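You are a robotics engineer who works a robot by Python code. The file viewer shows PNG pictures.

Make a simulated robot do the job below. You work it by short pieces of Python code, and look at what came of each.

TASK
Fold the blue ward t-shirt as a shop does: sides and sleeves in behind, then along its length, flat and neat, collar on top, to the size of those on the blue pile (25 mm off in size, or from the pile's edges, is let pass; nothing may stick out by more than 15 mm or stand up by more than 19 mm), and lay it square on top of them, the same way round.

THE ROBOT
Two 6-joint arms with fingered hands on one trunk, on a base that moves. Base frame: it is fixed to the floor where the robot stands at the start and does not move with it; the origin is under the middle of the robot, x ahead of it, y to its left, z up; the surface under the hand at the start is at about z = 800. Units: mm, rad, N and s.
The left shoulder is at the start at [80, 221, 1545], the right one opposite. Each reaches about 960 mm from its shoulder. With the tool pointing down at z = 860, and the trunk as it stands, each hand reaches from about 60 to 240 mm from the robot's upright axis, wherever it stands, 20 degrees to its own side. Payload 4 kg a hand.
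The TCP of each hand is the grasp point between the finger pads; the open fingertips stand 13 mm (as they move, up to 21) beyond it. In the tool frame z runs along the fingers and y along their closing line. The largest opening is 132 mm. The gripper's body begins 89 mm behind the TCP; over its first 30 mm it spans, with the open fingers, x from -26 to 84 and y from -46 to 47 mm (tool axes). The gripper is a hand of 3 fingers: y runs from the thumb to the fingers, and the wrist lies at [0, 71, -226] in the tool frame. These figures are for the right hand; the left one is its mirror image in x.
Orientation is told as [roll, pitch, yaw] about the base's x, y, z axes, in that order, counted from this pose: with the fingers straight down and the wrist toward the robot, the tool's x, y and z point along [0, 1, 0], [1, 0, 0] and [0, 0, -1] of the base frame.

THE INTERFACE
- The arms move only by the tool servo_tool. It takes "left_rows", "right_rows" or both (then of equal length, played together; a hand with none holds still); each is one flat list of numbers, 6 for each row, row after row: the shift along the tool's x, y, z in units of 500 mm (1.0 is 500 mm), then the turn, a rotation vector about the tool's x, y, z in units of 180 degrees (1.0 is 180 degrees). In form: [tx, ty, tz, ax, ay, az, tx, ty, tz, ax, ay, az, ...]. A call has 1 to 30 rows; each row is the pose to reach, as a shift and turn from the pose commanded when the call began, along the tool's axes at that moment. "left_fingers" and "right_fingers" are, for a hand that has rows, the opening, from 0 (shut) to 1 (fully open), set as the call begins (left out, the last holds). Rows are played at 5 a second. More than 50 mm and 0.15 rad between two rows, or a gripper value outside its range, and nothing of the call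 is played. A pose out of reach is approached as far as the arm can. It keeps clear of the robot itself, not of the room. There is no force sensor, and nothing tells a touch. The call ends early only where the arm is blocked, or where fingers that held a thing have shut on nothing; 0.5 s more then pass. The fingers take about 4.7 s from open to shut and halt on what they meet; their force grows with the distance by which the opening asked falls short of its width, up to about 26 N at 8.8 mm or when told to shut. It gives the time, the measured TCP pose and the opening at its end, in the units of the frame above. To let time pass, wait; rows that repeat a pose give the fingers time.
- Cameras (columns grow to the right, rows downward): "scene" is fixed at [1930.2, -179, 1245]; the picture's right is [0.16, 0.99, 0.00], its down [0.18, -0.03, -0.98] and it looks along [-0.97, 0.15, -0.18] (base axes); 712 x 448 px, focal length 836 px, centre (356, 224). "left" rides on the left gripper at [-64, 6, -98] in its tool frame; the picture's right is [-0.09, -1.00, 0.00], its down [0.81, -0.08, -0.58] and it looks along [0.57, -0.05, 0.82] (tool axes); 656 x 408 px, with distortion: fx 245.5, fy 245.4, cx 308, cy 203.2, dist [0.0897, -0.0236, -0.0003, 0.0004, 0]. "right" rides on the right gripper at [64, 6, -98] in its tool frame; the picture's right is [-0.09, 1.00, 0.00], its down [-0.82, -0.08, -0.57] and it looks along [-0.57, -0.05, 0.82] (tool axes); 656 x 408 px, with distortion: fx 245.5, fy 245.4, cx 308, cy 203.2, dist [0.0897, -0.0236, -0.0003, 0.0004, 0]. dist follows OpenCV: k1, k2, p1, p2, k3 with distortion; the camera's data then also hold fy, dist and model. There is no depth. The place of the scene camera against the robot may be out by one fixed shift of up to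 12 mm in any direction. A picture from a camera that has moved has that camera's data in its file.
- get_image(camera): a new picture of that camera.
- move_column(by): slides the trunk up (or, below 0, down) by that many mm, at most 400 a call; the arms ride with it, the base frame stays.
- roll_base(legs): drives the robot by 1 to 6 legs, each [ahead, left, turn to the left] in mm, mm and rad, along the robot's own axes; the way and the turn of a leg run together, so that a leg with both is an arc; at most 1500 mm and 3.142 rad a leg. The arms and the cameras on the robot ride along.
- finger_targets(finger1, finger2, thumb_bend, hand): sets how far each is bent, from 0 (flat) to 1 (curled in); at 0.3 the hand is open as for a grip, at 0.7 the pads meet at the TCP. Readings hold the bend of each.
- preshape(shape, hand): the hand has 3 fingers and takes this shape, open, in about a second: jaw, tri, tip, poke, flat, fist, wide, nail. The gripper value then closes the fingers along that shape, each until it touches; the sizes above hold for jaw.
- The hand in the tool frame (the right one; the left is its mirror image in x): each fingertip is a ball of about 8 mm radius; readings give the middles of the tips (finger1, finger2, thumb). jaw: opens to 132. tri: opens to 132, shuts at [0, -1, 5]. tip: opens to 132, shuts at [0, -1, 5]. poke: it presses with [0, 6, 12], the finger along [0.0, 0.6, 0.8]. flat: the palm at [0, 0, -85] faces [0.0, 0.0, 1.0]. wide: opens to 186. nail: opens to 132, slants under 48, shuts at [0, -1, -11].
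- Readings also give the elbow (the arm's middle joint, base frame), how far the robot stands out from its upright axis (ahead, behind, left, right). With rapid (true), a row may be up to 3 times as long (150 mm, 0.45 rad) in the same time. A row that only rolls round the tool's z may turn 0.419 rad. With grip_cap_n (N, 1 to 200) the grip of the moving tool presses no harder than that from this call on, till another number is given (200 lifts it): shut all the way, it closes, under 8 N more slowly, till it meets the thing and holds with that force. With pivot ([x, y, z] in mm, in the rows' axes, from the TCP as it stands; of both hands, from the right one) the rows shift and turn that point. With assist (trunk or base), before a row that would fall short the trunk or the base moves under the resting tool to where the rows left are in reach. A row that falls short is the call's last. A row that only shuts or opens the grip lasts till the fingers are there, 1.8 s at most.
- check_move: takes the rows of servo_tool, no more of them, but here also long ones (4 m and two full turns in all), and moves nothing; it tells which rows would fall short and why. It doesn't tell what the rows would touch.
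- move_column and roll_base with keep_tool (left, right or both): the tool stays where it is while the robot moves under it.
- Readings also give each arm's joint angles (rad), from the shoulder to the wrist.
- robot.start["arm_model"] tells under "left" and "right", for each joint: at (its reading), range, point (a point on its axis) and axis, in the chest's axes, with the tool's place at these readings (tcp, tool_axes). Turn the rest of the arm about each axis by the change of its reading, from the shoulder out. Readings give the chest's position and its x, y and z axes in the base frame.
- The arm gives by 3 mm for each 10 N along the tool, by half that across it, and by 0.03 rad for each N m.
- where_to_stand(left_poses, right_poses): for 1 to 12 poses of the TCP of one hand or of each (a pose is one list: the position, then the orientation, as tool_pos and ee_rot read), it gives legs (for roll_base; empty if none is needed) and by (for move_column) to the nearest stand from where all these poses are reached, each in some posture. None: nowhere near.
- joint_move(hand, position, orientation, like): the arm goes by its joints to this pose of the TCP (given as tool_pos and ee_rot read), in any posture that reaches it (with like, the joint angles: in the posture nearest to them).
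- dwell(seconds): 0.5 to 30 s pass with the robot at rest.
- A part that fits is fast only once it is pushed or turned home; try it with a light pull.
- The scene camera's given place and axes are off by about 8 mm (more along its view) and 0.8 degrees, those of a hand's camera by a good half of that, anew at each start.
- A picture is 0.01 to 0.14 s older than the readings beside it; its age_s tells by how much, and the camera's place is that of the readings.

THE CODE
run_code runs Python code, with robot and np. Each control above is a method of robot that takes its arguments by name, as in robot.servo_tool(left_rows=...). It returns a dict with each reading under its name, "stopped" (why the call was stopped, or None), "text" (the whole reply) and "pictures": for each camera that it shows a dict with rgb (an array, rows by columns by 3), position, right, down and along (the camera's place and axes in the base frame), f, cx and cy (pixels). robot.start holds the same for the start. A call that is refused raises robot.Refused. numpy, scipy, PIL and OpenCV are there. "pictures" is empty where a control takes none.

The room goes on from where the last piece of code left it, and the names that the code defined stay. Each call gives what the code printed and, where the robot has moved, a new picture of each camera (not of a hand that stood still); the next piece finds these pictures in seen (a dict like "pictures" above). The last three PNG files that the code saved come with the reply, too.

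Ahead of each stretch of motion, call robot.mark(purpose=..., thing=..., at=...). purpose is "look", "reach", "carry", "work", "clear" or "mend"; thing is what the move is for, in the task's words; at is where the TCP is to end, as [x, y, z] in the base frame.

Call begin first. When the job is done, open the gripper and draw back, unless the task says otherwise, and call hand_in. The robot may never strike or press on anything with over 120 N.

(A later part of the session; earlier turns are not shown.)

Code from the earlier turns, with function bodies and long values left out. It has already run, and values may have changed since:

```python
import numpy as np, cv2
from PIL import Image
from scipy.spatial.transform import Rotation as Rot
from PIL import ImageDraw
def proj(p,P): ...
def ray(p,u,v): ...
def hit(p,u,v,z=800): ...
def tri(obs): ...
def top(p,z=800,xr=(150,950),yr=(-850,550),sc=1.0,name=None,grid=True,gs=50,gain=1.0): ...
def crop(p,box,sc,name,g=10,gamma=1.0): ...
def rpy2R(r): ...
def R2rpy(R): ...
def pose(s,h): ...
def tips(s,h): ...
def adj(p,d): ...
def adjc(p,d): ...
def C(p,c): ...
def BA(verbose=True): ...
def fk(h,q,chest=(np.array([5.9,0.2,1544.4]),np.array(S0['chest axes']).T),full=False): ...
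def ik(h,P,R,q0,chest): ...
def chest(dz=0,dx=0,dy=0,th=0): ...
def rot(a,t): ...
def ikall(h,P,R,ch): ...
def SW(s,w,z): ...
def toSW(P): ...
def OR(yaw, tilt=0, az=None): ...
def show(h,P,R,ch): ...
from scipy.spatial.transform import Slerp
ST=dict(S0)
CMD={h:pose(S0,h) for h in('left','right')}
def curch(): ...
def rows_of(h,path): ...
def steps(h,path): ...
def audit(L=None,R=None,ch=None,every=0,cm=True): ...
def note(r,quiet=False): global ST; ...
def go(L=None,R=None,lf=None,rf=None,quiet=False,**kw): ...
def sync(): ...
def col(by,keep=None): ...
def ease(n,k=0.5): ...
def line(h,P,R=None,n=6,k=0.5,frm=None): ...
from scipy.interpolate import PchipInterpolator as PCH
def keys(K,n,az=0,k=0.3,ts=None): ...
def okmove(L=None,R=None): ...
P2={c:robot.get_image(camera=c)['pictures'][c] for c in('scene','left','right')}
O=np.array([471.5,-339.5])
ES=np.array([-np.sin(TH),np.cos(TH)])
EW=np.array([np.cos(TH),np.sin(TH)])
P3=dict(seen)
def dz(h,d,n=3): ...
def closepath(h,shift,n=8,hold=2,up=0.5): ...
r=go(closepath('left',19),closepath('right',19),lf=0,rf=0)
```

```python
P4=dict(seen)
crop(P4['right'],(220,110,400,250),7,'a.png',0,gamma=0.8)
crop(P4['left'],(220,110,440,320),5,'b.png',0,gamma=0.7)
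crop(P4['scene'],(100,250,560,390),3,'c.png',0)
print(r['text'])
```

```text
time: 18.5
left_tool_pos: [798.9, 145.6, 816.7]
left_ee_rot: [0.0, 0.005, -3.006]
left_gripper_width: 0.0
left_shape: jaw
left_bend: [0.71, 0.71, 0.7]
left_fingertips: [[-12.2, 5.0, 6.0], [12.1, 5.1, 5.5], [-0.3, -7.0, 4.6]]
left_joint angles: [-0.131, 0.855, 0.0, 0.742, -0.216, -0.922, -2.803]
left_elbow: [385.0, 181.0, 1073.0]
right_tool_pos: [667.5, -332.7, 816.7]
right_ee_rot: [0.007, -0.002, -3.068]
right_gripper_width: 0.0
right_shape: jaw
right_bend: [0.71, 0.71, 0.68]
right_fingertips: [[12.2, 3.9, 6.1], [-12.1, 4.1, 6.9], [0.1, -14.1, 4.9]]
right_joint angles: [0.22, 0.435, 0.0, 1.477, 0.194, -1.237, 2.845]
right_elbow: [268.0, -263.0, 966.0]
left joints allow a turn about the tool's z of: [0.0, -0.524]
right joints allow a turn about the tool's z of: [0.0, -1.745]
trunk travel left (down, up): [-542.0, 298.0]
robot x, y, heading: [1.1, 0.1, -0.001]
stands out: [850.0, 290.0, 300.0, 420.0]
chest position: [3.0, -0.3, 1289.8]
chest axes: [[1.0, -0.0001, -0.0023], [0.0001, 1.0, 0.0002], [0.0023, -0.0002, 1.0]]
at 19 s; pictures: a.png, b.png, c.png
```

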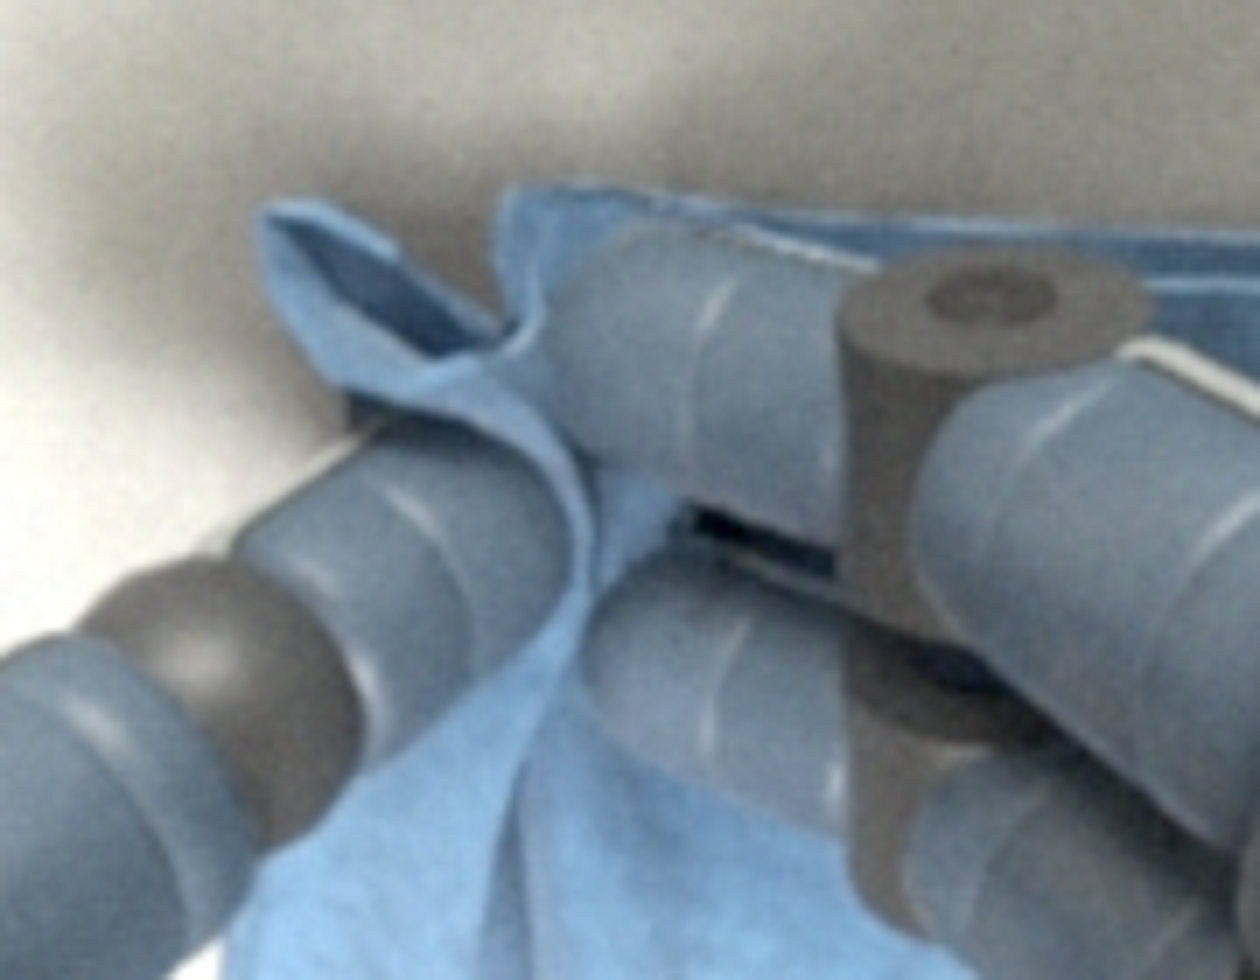

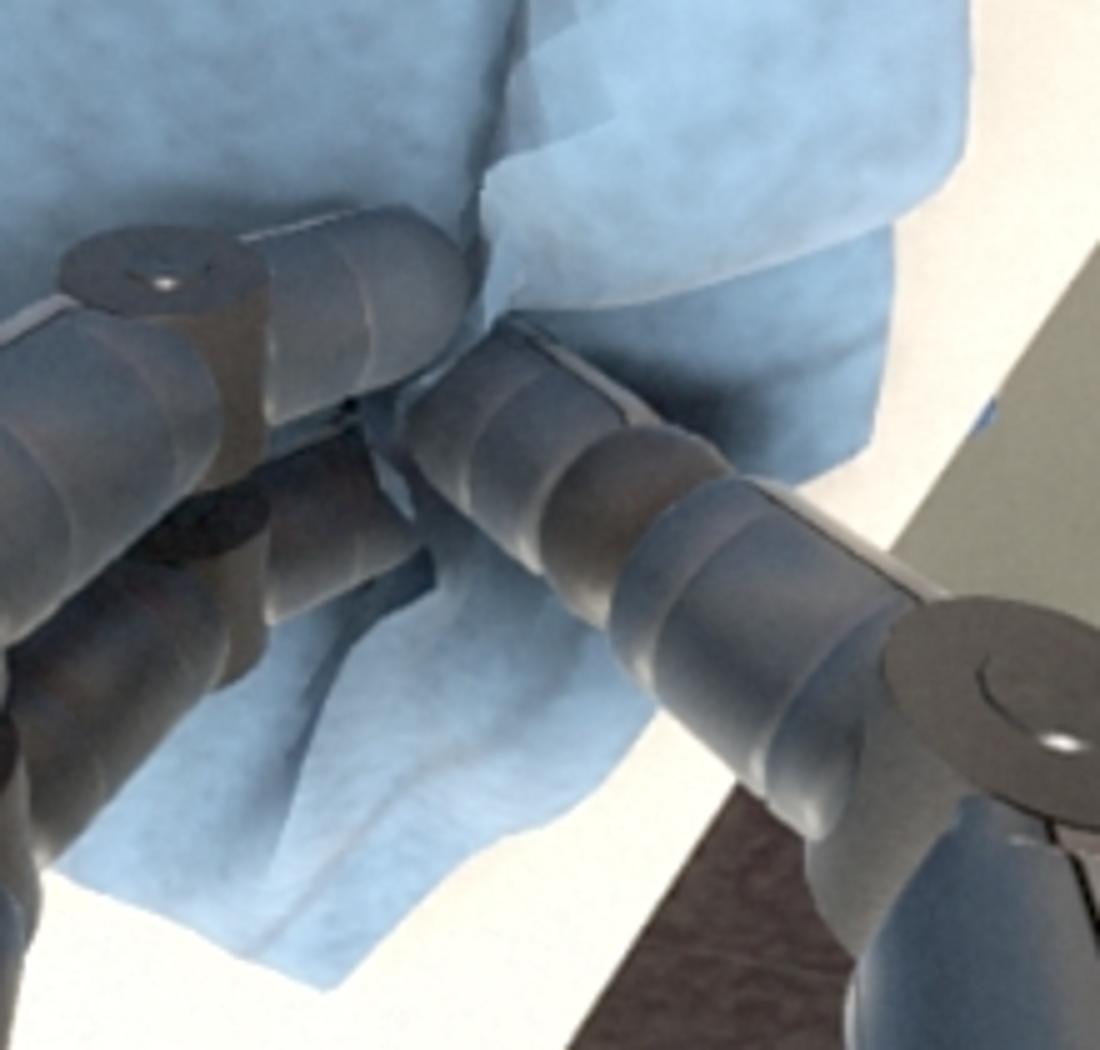

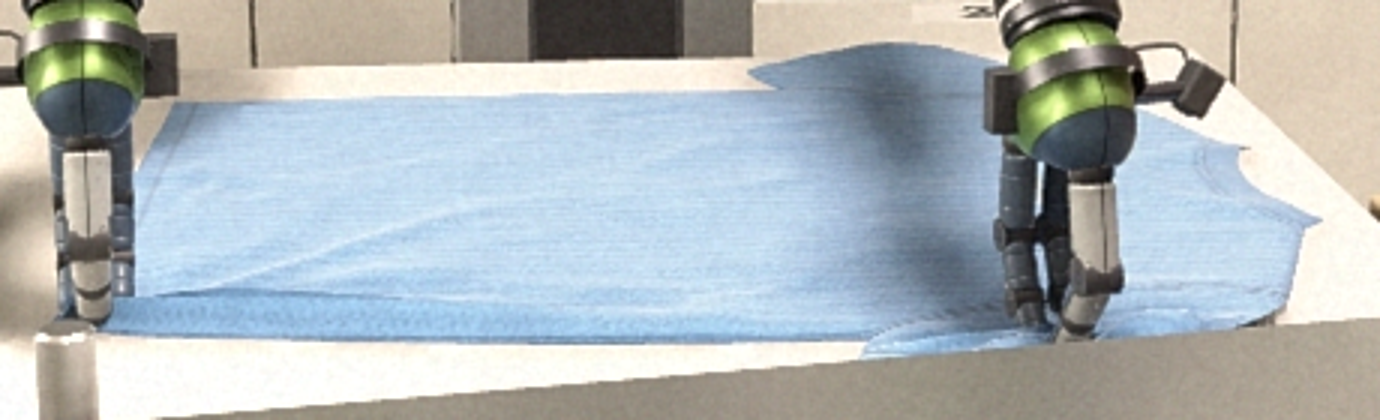

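```python
def arc(h,wend,zend,H,tilt,n,sgn=-1,send=None,yaw_end=None,k=0.4):
    p,R=CMD[h];s0,w0=toSW(p);out=[]
    if send is None: send=s0
    for t in ease(n,k):
        a=np.pi*t;u=(1-np.cos(a))/2
        P=SW(s0+(send-s0)*u,w0+(wend-w0)*u,p[2]+(zend-p[2])*t+H*np.sin(a))
        ax=np.array([*ES,0])*sgn
        Q=rot(ax,np.radians(tilt)*t)@rot([0,0,1],np.radians(yaw_end or 0)*t)@R
        out.append((P,Q))
    return out
print(toSW(CMD['left'][0]),toSW(CMD['right'][0]))
LA=arc('left',-3,832,128,40,22);RA=arc('right',88,829,42,40,22,yaw_end=3)
audit(LA,RA,every=4)
print(LA[-1][1][:,2])
```

```text
[508.135 291.406] [ 22.257 194.199]
left [800. 145. 827.] q [-0.13  0.84  0.79 -0.21 -0.95 -2.81] m 0.19 el [ 380.  181. 1069.] wr [ 721.  136. 1054.]
left [775. 147. 890.] q [-0.13  0.68  1.24 -0.2  -1.12 -2.85] m 0.16 el [ 341.  185. 1024.] wr [ 672.  140. 1107.]
left [702. 153. 942.] q [-0.15  0.46  1.75 -0.21 -1.26 -2.87] m 0.13 el [276. 191. 971.] wr [ 570.  147. 1144.]
left [604. 160. 946.] q [-0.17  0.15  2.16 -0.24 -1.21 -2.85] m 0.16 el [168. 205. 925.] wr [ 444.  157. 1126.]
left [532. 166. 900.] q [-0.21 -0.2   2.3  -0.34 -0.89 -2.72] m 0.26 el [ 40. 228. 915.] wr [ 348.  164. 1057.]
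left [507. 167. 843.] q [-0.23 -0.38  2.21 -0.57 -0.55 -2.44] m 0.36 el [-24. 244. 928.] wr [307. 167. 979.]
left [507. 167. 832.] q [-0.23 -0.4   2.17 -0.65 -0.49 -2.35] m 0.39 el [-30. 245. 930.] wr [304. 168. 963.]
left 22 step 25.2 0.038 min margin 0.13 at 9 max dq 0.13
right [ 667. -332.  819.] q [ 0.22  0.42  1.5   0.2  -1.23  2.85] m 0.15 el [ 261. -263.  964.] wr [ 587. -336. 1046.]
right [ 658. -331.  841.] q [ 0.23  0.35  1.65  0.23 -1.2   2.83] m 0.17 el [ 236. -259.  950.] wr [ 554. -334. 1058.]
right [ 632. -329.  860.] q [ 0.25  0.21  1.85  0.28 -1.14  2.79] m 0.21 el [ 190. -251.  932.] wr [ 499. -331. 1061.]
right [ 596. -327.  863.] q [ 0.29  0.04  2.02  0.36 -0.99  2.7 ] m 0.30 el [ 128. -236.  917.] wr [ 435. -327. 1043.]
right [ 570. -325.  850.] q [ 0.32 -0.12  2.07  0.51 -0.79  2.54] m 0.46 el [  71. -219.  913.] wr [ 386. -324. 1006.]
right [ 561. -324.  832.] q [ 0.34 -0.2   2.04  0.72 -0.61  2.31] m 0.53 el [  41. -208.  915.] wr [ 361. -323.  968.]
right [ 561. -324.  829.] q [ 0.35 -0.22  2.02  0.77 -0.58  2.25] m 0.54 el [  37. -207.  915.] wr [ 358. -322.  960.]
right 22 step 9.1 0.038 min margin 0.15 at 0 max dq 0.06
every row is in reach
left fingertips at the last pose, as now bent (base frame): [[505.0, 179.0, 822.0], [507.0, 155.0, 825.0], [514.0, 169.0, 832.0]]
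right fingertips at the last pose, as now bent (base frame): [[563.0, -337.0, 823.0], [561.0, -314.0, 820.0], [573.0, -323.0, 832.0]]
[ 0.641 -0.048 -0.766]
at 19 s; pictures: scene
```

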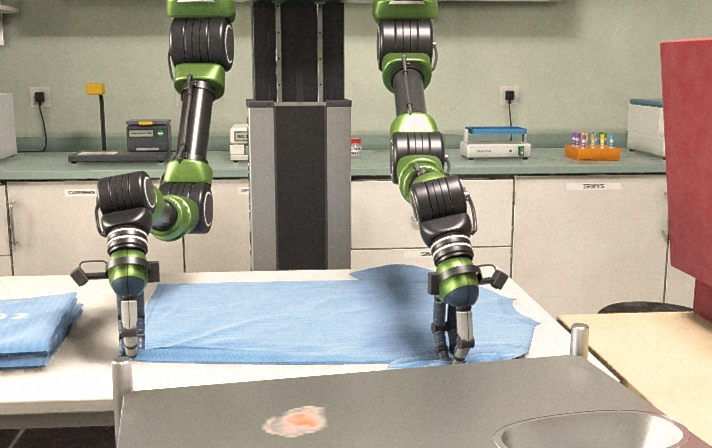

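```python
robot.mark(purpose='work',thing='fold the far side and sleeve of the blue t-shirt in',at=[507,167,832])
r=go(LA[:9],RA[:9])
crop(robot.get_image(camera='scene')['pictures']['scene'],(90,220,560,390),3,'c.png',0)
```

```text
t 22.1 stopped None chest [3.8, -0.6, 1289.7] base [1.1, 0.1, -0.001]
  left [701.5 153.3 941.2] err [-1.   0.6 -1.1] [ 0.001 -0.    -0.003] w 0.0 tips [[5.0, 6.0], [5.1, 5.5], [-7.2, 4.2]] low [925.4 927.2 931.1]
  right [ 632.4 -329.3  859.1] err [ 0.8 -0.1 -1. ] [-0.006  0.005  0.003] w 0.0 tips [[3.9, 5.2], [2.7, 4.3], [-8.9, 3.2]] low [845.6 845.7 850.3]
at 22 s; pictures: scene, right, left, c.png
```

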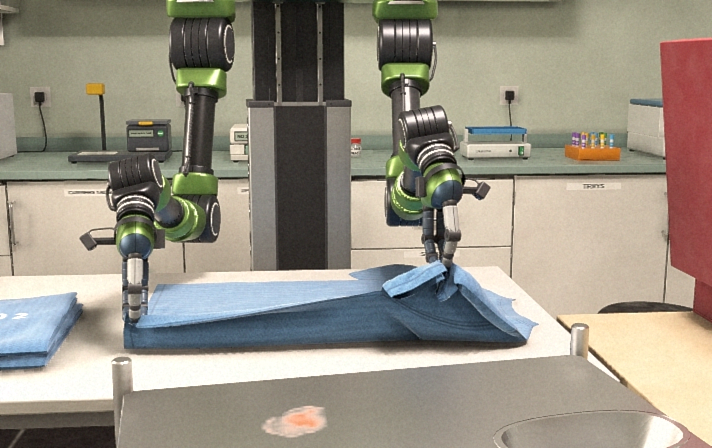

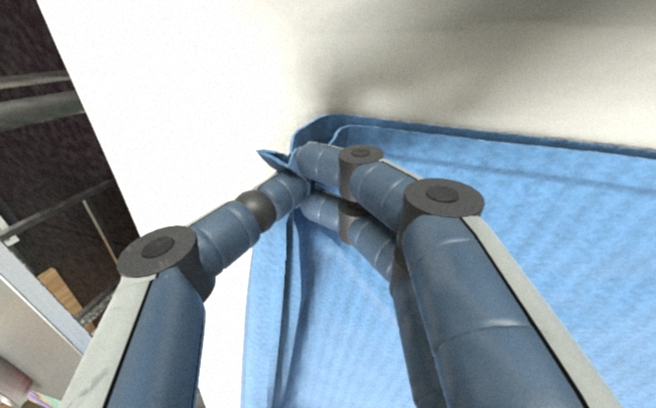

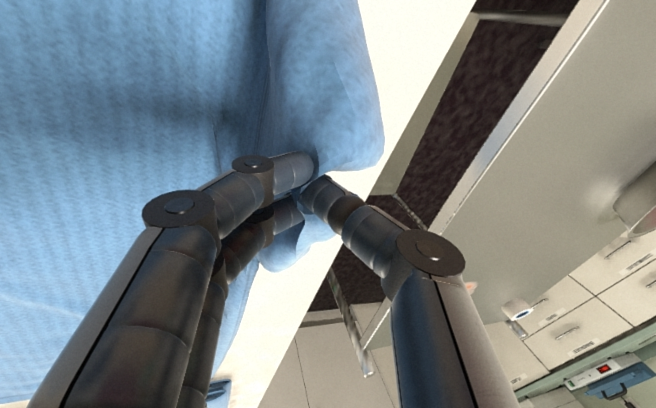

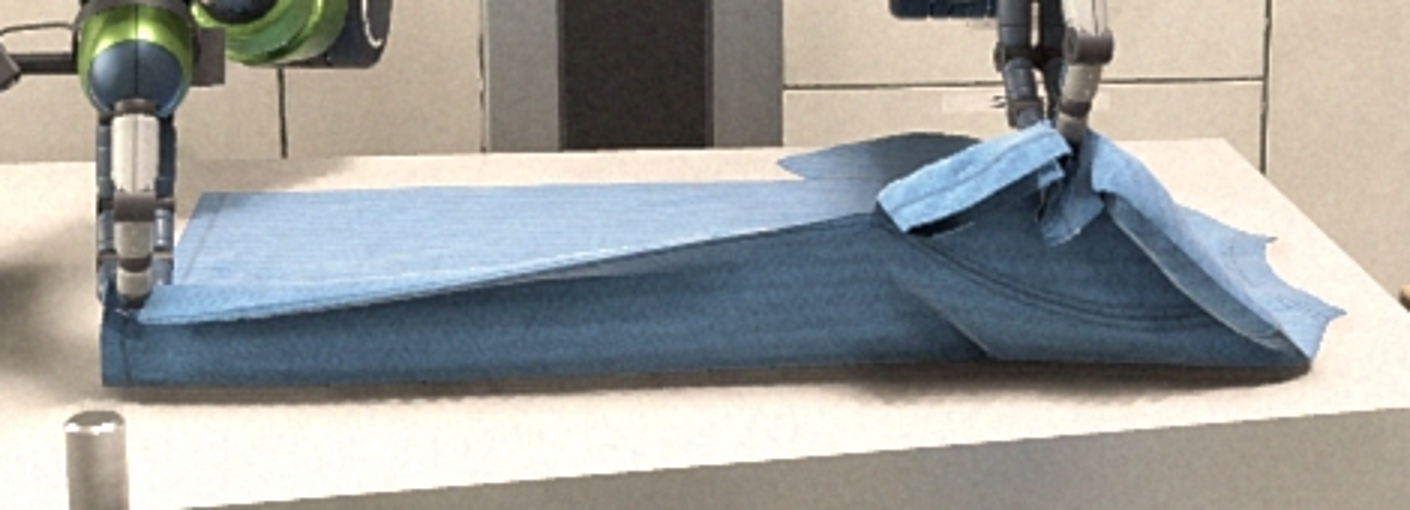

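```python
r=go(LA[9:],RA[9:])
def snap(cams=('scene','left','right')): return {c:robot.get_image(camera=c)['pictures'][c] for c in cams}
def topsw(p,z,sr=(-60,780),wr=(-330,330),sc=1.5,name=None,gs=50,gamma=1.0,lines=(140,-140)):
    ws=np.arange(wr[1],wr[0],-1/sc);ss=np.arange(sr[1],sr[0],-1/sc)
    W,S=np.meshgrid(ws,ss,indexing='ij')
    XY=O+S[...,None]*ES+W[...,None]*EW
    uv=proj(p,np.dstack([XY,np.full_like(W,z)])).astype(np.float32)
    im=cv2.remap(p['rgb'],uv[...,0],uv[...,1],cv2.INTER_CUBIC)
    if gamma!=1: im=(255*(im/255.)**gamma).astype(np.uint8)
    I=Image.fromarray(im);d=ImageDraw.Draw(I,'RGBA')
    for w in range(int(np.ceil(wr[0]/gs)*gs),wr[1],gs):
        y=(wr[1]-w)*sc;d.line([(0,y),(I.width,y)],fill=(255,0,0,60));d.text((2,y+1),str(w),fill=(255,0,0,255))
    for s in range(int(np.ceil(sr[0]/gs)*gs),sr[1],gs):
        c=(sr[1]-s)*sc;d.line([(c,0),(c,I.height)],fill=(255,0,0,60));d.text((c+2,2),str(s),fill=(255,0,0,255))
    for w in lines:
        y=(wr[1]-w)*sc;d.line([(0,y),(I.width,y)],fill=(0,160,0,140))
    if name: I.save(name)
    return I
P5=snap()
crop(P5['scene'],(90,220,560,390),3,'c.png',0)
topsw(C(P5['scene'],'scene'),804,name='a.png')
```

```text
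t 25.4 stopped None chest [1.3, -0.2, 1289.8] base [1.1, 0.1, -0.001]
  left [505.4 168.  831.9] err [-1.2  0.6 -0.1] [-0.005 -0.001 -0.001] w 0.0 tips [[5.0, 6.0], [5.1, 5.5], [-7.2, 4.2]] low [814.4 818.2 825.3]
  right [ 561.6 -324.5  827.5] err [ 0.7 -0.6 -1.5] [-0.006  0.007 -0.004] w 0.0 tips [[3.9, 5.2], [2.7, 4.3], [-8.9, 3.2]] low [814.6 813.  822.6]
at 26 s; pictures: scene, right, left, c.png, a.png
```

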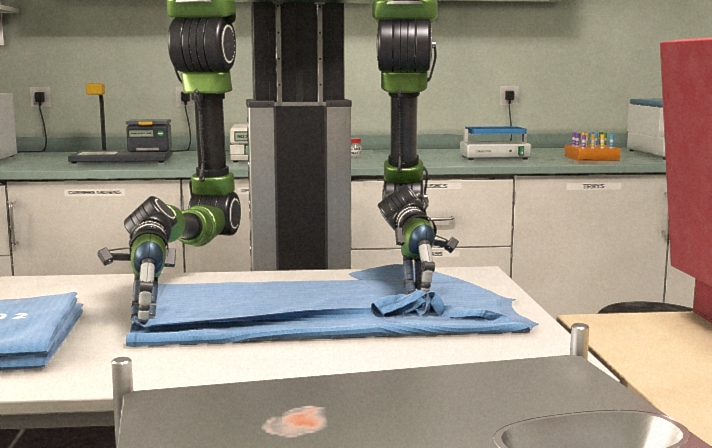

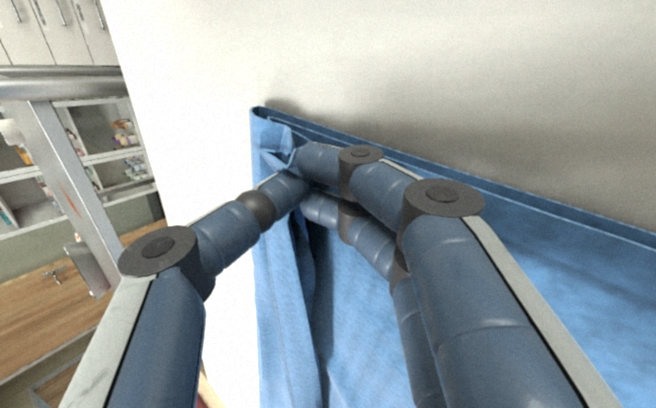

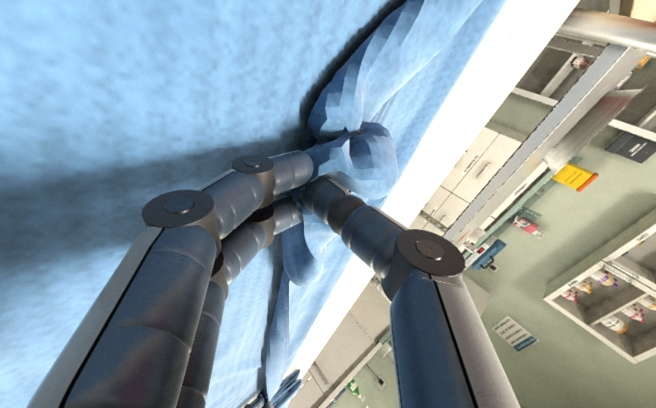

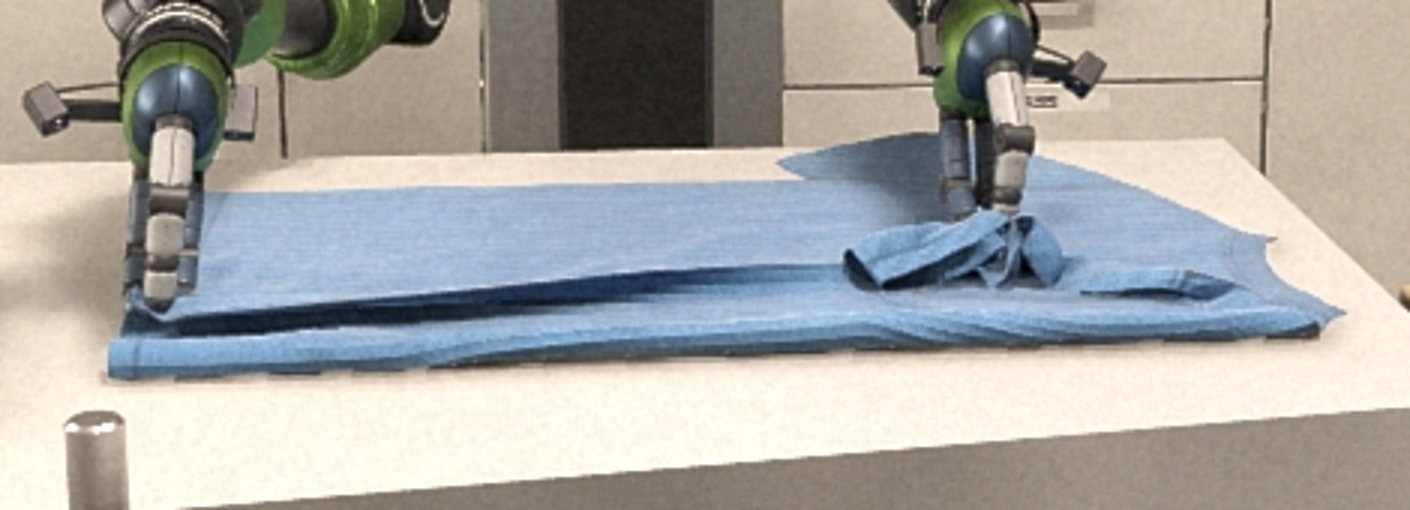

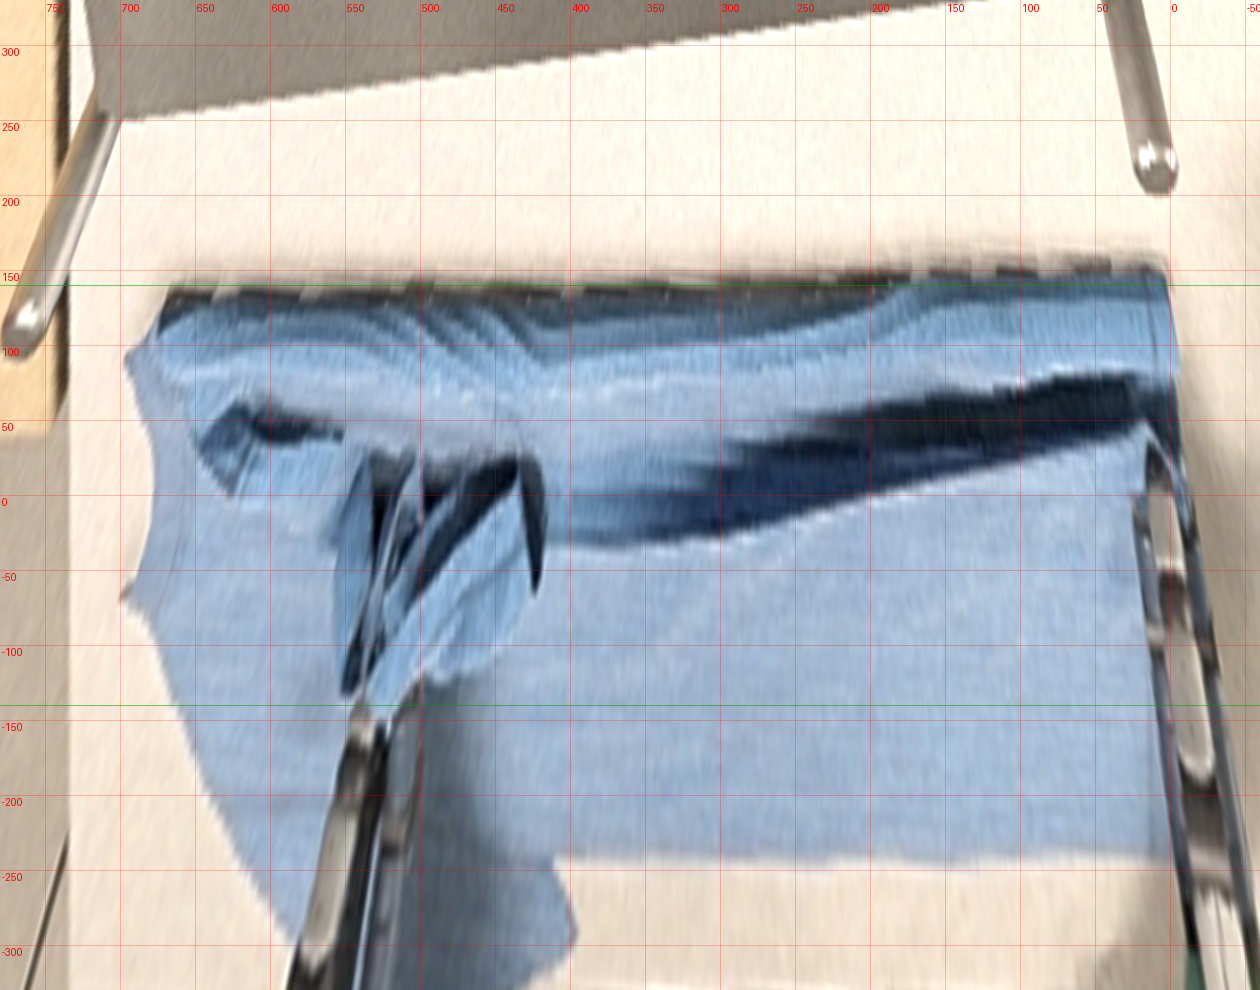

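```python
crop(P5['right'],(230,80,400,260),6,'b.png',10)
topsw(C(P5['right'],'right'),808,sr=(-60,450),wr=(-100,220),sc=2.5,name='a.png',gs=20)
topsw(C(P5['left'],'left'),808,sr=(200,720),wr=(-100,220),sc=2.5,name='c.png',gs=20)
```

```text
at 26 s; pictures: b.png, a.png, c.png
```

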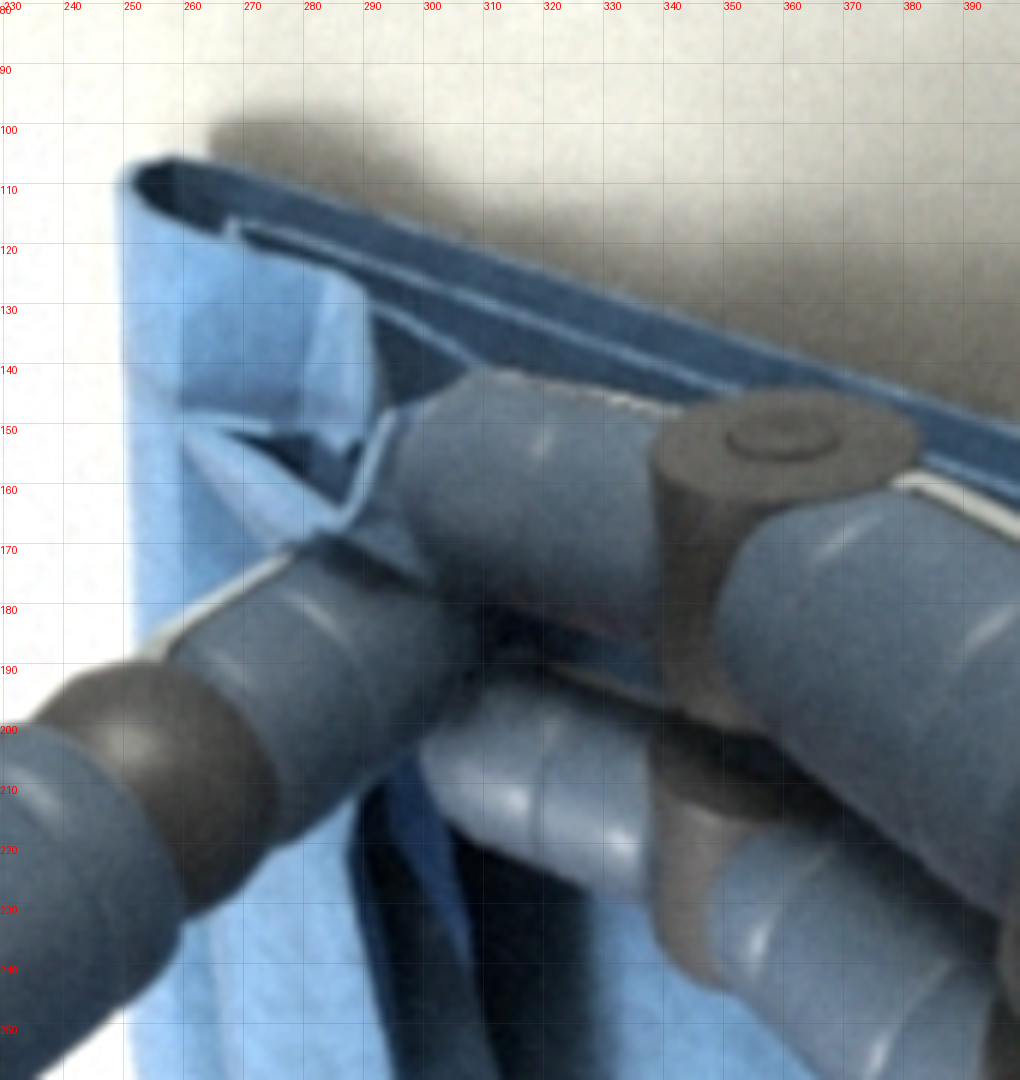

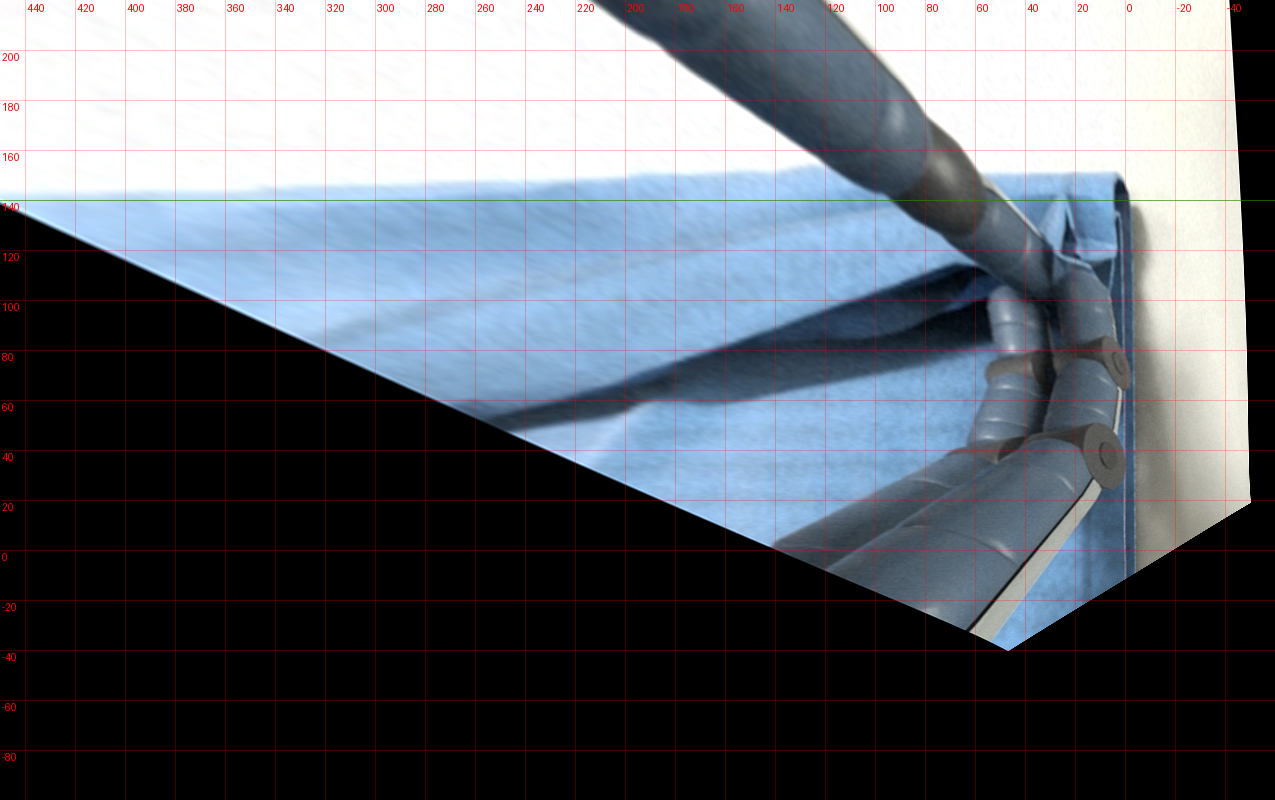

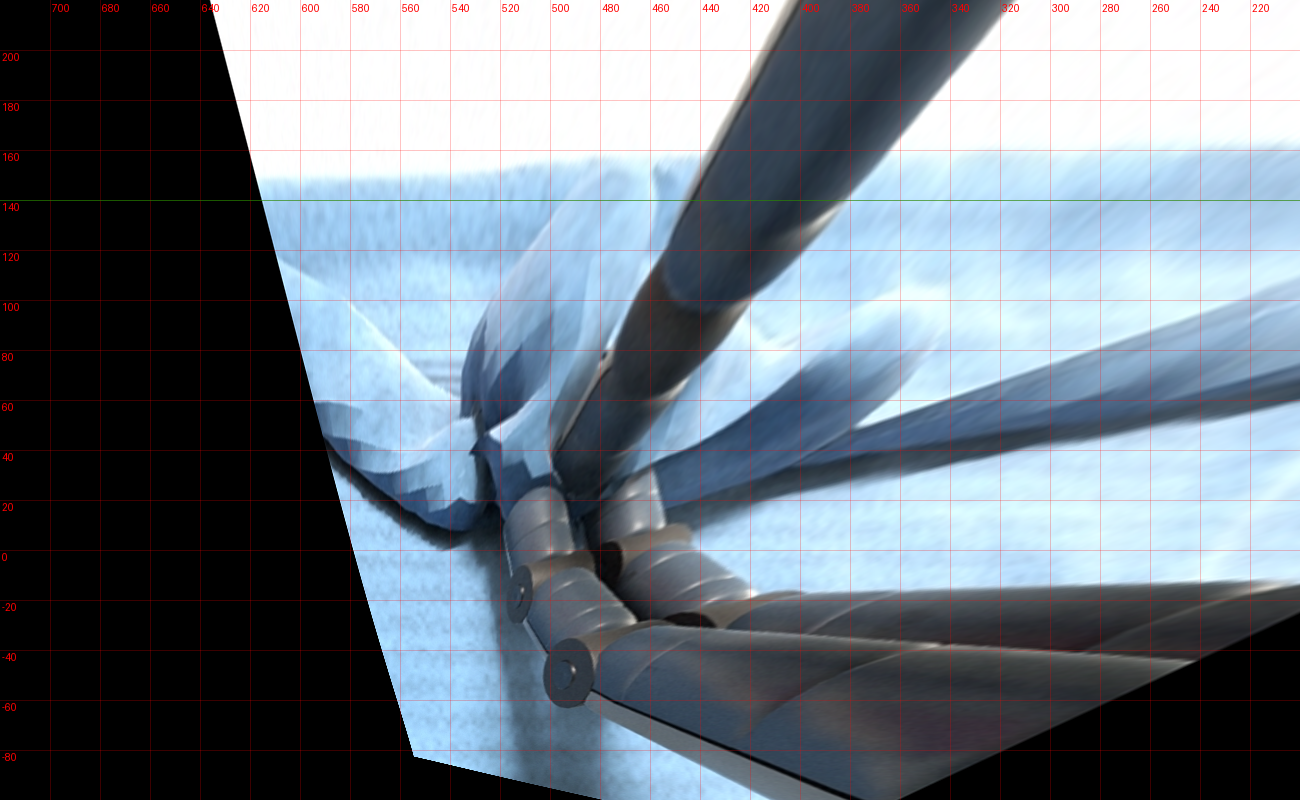

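```python
r=go(R=line('right',CMD['right'][0]+[*(-20*EW),-1],None,4))
def release(h,n=10,open_=42,back=45,up=35,sg=-1):
    p,R=CMD[h];out=[]
    for i in range(1,n+1):
        o=min(open_,28*0.2*i)/2
        t=max(0,(i-3)/(n-3));t=t*t*(3-2*t)*0.5+0.5*t*t
        yv=R[:,1]*(1 if R[2,1]>0 else -1)
        out.append((p+yv*o*0.6+np.array([*(sg*back*t*EW),up*t]),R))
    return out
L=release('left');R=release('right')
if okmove(L,R):
    robot.mark(purpose='clear',thing='far side of the blue t-shirt',at=[float(v) for v in L[-1][0]])
    r=go(L,R,lf=40,rf=40)
P6=snap()
crop(P6['scene'],(90,220,560,390),3,'c.png',0)
```

```text
t 26.8 stopped None chest [1.1, -0.1, 1289.8] base [1.1, 0.1, -0.001]
  left [505.3 168.1 832.1] err [-1.3  0.7  0.1] [-0.005  0.001 -0.001] w 0.0 tips [[5.0, 6.0], [5.1, 5.5], [-7.2, 4.2]] low [814.6 818.4 825.4]
  right [ 541.3 -322.5  827.3] err [ 0.3 -0.1 -0.7] [-0.006 -0.     0.003] w 0.0 tips [[3.9, 5.2], [2.7, 4.3], [-8.9, 3.2]] low [814.4 812.8 822.4]
t 30.0 stopped None chest [0.9, -0.1, 1289.8] base [1.1, 0.1, -0.001]
  left [470.7 173.9 874.3] err [-0.6  1.1 -0.6] [-0.005 -0.001 -0.001] w 40.8 tips [[27.7, 5.6], [28.7, 5.2], [-29.2, 4.1]] low [843.  846.  881.5]
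  right [ 506.8 -318.1  869.1] err [ 1.1 -0.8 -1.8] [-0.007  0.002  0.003] w 40.0 tips [[28.0, 4.8], [29.2, 5.6], [-28.9, 3.6]] low [841.4 836.8 876.4]
at 30 s; pictures: scene, right, left, c.png
```

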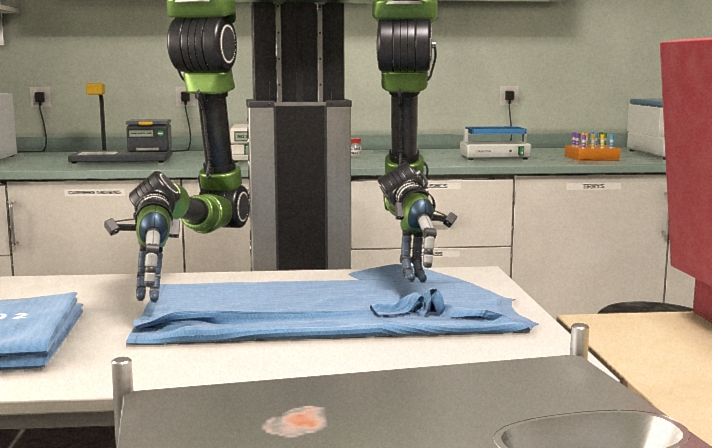

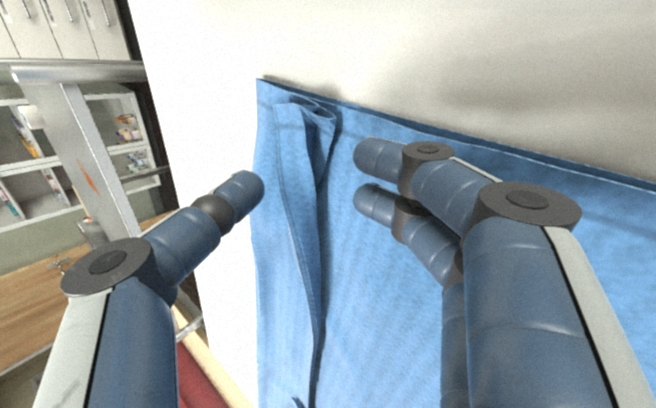

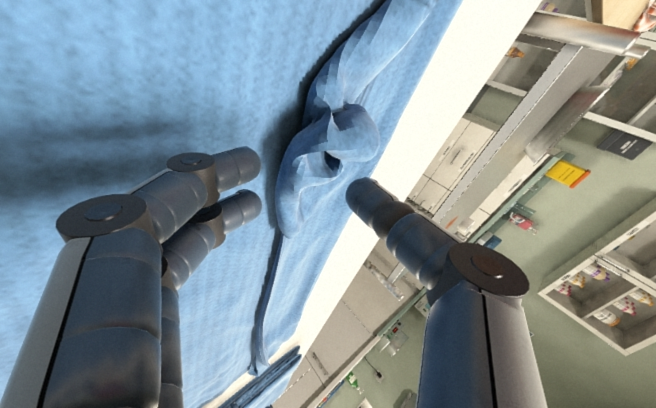

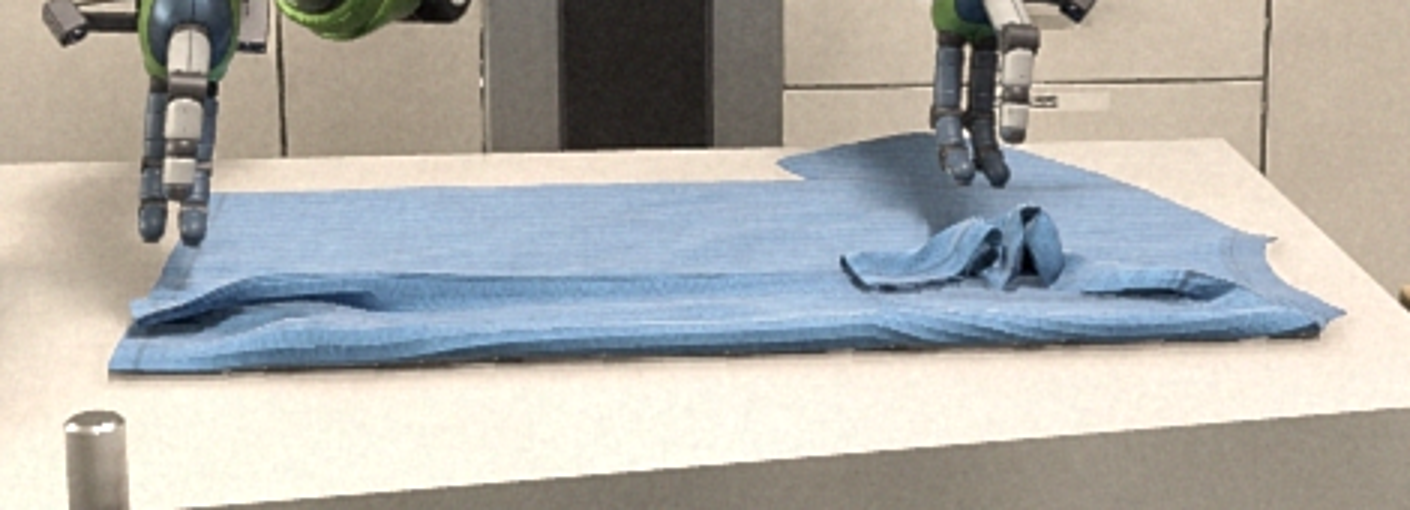

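```python
crop(P6['right'],(230,60,400,300),4,'a.png',10)
crop(P6['left'],(240,0,450,280),4,'b.png',10,gamma=0.9)
crop(P6['scene'],(350,270,545,350),7,'c.png',10)
```

```text
at 30 s; pictures: a.png, b.png, c.png
```

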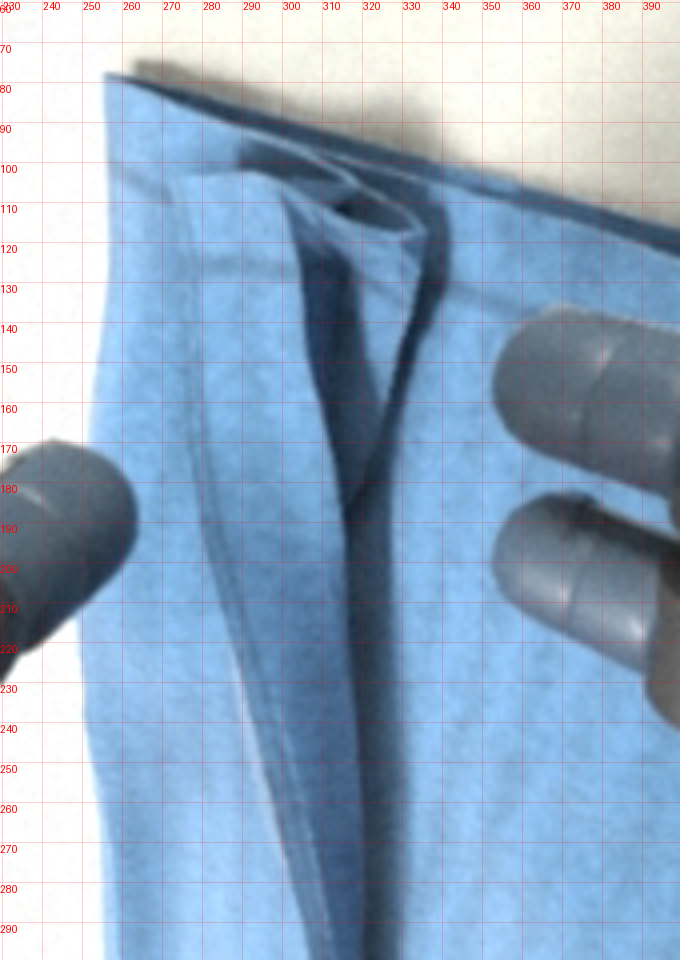

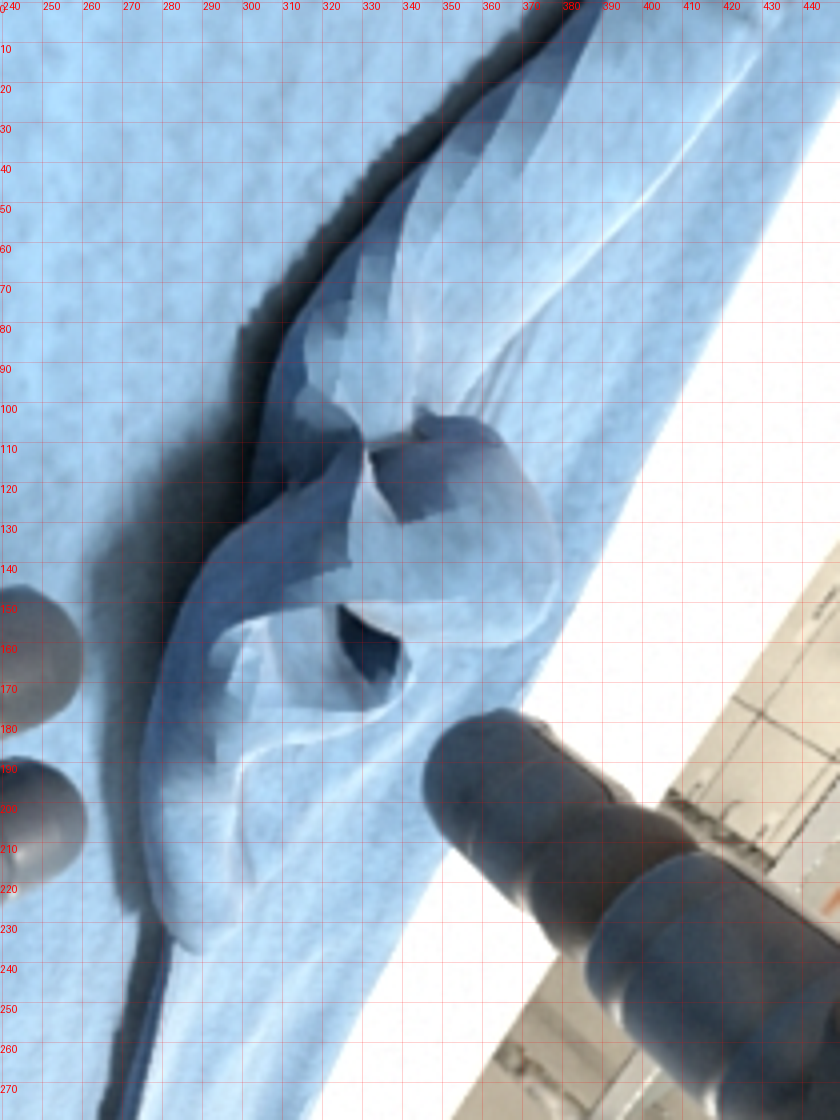

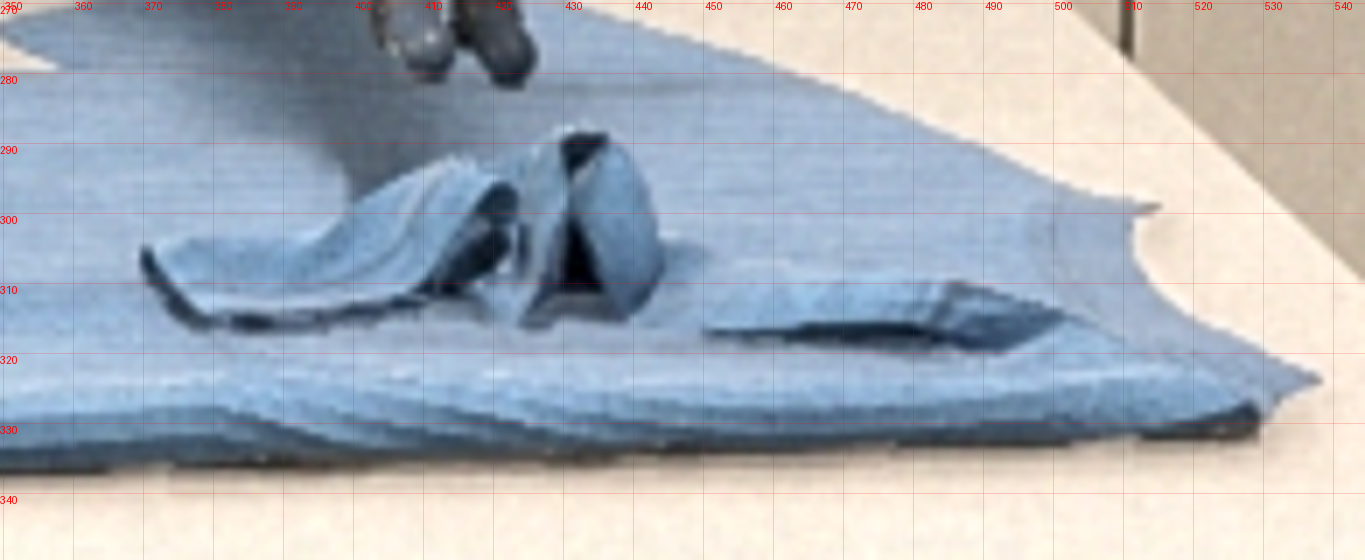

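```python
sc6=C(P6['scene'],'scene');l6=C(P6['left'],'left');r6=C(P6['right'],'right')
def t2(*o):
    X,e=tri(o);return np.round(toSW(X),1),round(X[2],1),[v.tolist() for v in e]
print('tip',t2((sc6,424,316.5),(l6,342,168)))
print('cone top',t2((sc6,432,288),(l6,321,149)))
print('cuff corner',t2((sc6,369.5,305),(l6,290,237)))
print('hem corner',t2((sc6,134,327),(r6,272,104)), 'fold',t2((sc6,126.5,343),(r6,255.5,78)))
for z in(808,812,816): print(z,[np.round(toSW(hit(r6,*uv,z))) for uv in[(272,104),(255.5,78),(335,117),(278,190),(295,255),(250,240),(257,290)]])
crop(P6['scene'],(115,285,245,355),9,'a.png',10)
```

```text
tip (array([491.7,  66.2]), np.float64(818.2), [[-5.0, -1.9], [3.0, -9.9]])
cone top (array([523.6,  -5.8]), np.float64(847.2), [[-1.8, -0.5], [1.8, -5.6]])
cuff corner (array([409.8,  24.2]), np.float64(824.8), [[0.3, 0.4], [-0.0, 1.0]])
hem corner (array([  9.4, 106.8]), np.float64(821.4), [[-0.8, 0.2], [0.1, 2.0]]) fold (array([  1.7, 141.6]), np.float64(805.8), [[-1.5, 0.2], [0.4, 3.4]])
808 [array([ 13., 121.]), array([ -1., 139.]), array([ 7., 63.]), array([ 86., 110.]), array([151.,  82.]), array([180., 153.]), array([266., 141.])]
812 [array([ 11., 117.]), array([ -2., 135.]), array([ 6., 60.]), array([ 83., 107.]), array([145.,  79.]), array([174., 148.]), array([257., 136.])]
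816 [array([ 10., 113.]), array([ -3., 130.]), array([ 4., 58.]), array([ 79., 103.]), array([140.,  76.]), array([167., 143.]), array([248., 131.])]
at 30 s; pictures: a.png
```

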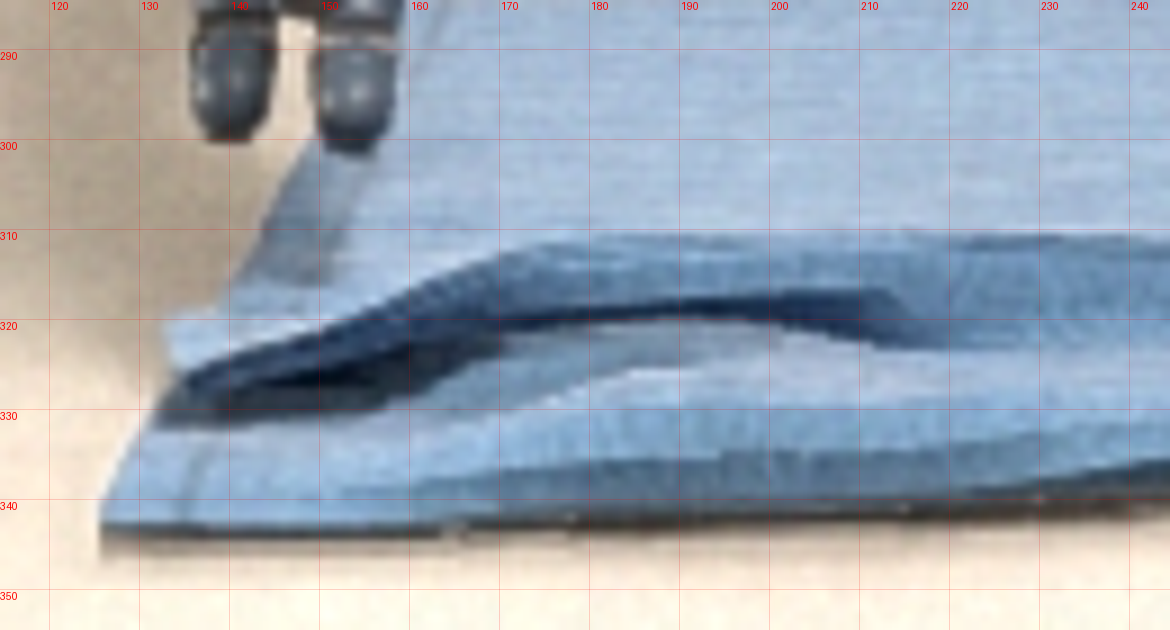

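```python
def pinpose(Pt,o,yaw,lift=3.5,maxt=7):
    t=min(maxt,np.degrees(np.arctan2(lift,o+17)));R=OR(yaw,-t,yaw+180)
    return (np.array(Pt)-R@np.array([0,-(o/2+9),4.2]),R)
PIN=SW(514,108,812.6);YL=-177
pl=pinpose(PIN,10,YL);print(pl[0])
cl=CMD['left'][0];cr=CMD['right'][0]
def via(h,K,n,k=0.4):
    # smooth path through poses K (after the commanded one)
    K=[CMD[h]]+list(K);P=np.array([p for p,_ in K],float)
    ang=[Rot.from_matrix(K[i][1].T@K[i+1][1]).magnitude() for i in range(len(K)-1)]
    d=np.maximum(np.linalg.norm(np.diff(P,axis=0),axis=1),np.array(ang)*250)+1e-3
    u=np.concatenate([[0],np.cumsum(d)])/d.sum();u[-1]=1
    f=PCH(u,P);sl=Slerp(u,Rot.from_matrix([R for _,R in K]))
    return [(f(t),sl(min(t,1)).as_matrix()) for t in ease(n,k)]
L=via('left',[((530,168,893),OR(-174,20,-4)),(pl[0]+[0,0,45],pl[1]),pl],14,k=.7)
pr=(SW(36,86,823.5),OR(-177))
R=via('right',[(SW(28,62,878),OR(-176,18,-4)),(pr[0]+[0,0,32],pr[1]),pr],14,k=.7)
audit(L,R,cm=False)
if okmove(L,R):
    robot.mark(purpose='mend',thing='smooth the doubled cuff and hem corner of the blue t-shirt',at=[float(v) for v in pl[0]])
    r=go(L,R,lf=13,rf=66)
P7=snap();crop(P7['scene'],(90,220,560,390),3,'c.png',0)
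```

```text
[604.37  164.255 818.475]
left 14 step 20.4 0.096 min margin 0.01 at 10 max dq 0.14
right 14 step 11.9 0.080 min margin 0.09 at 10 max dq 0.10
t 33.1 stopped None chest [3.1, -0.5, 1289.9] base [1.1, 0.1, -0.001]
  left [604.1 164.9 818.8] err [-0.3  0.6  0.3] [ 0.    -0.002 -0.004] w 13.3 tips [[14.0, 4.7], [14.4, 5.2], [-14.3, 4.5]] low [807.8 807.4 804.6]
  right [ 561.2 -311.5  822.2] err [ 1.2 -1.5 -1.3] [-0.003 -0.     0.002] w 65.5 tips [[40.8, 5.1], [39.8, 5.2], [-42.3, 3.5]] low [809.1 809.  810.7]
at 34 s; pictures: scene, right, left, c.png
```

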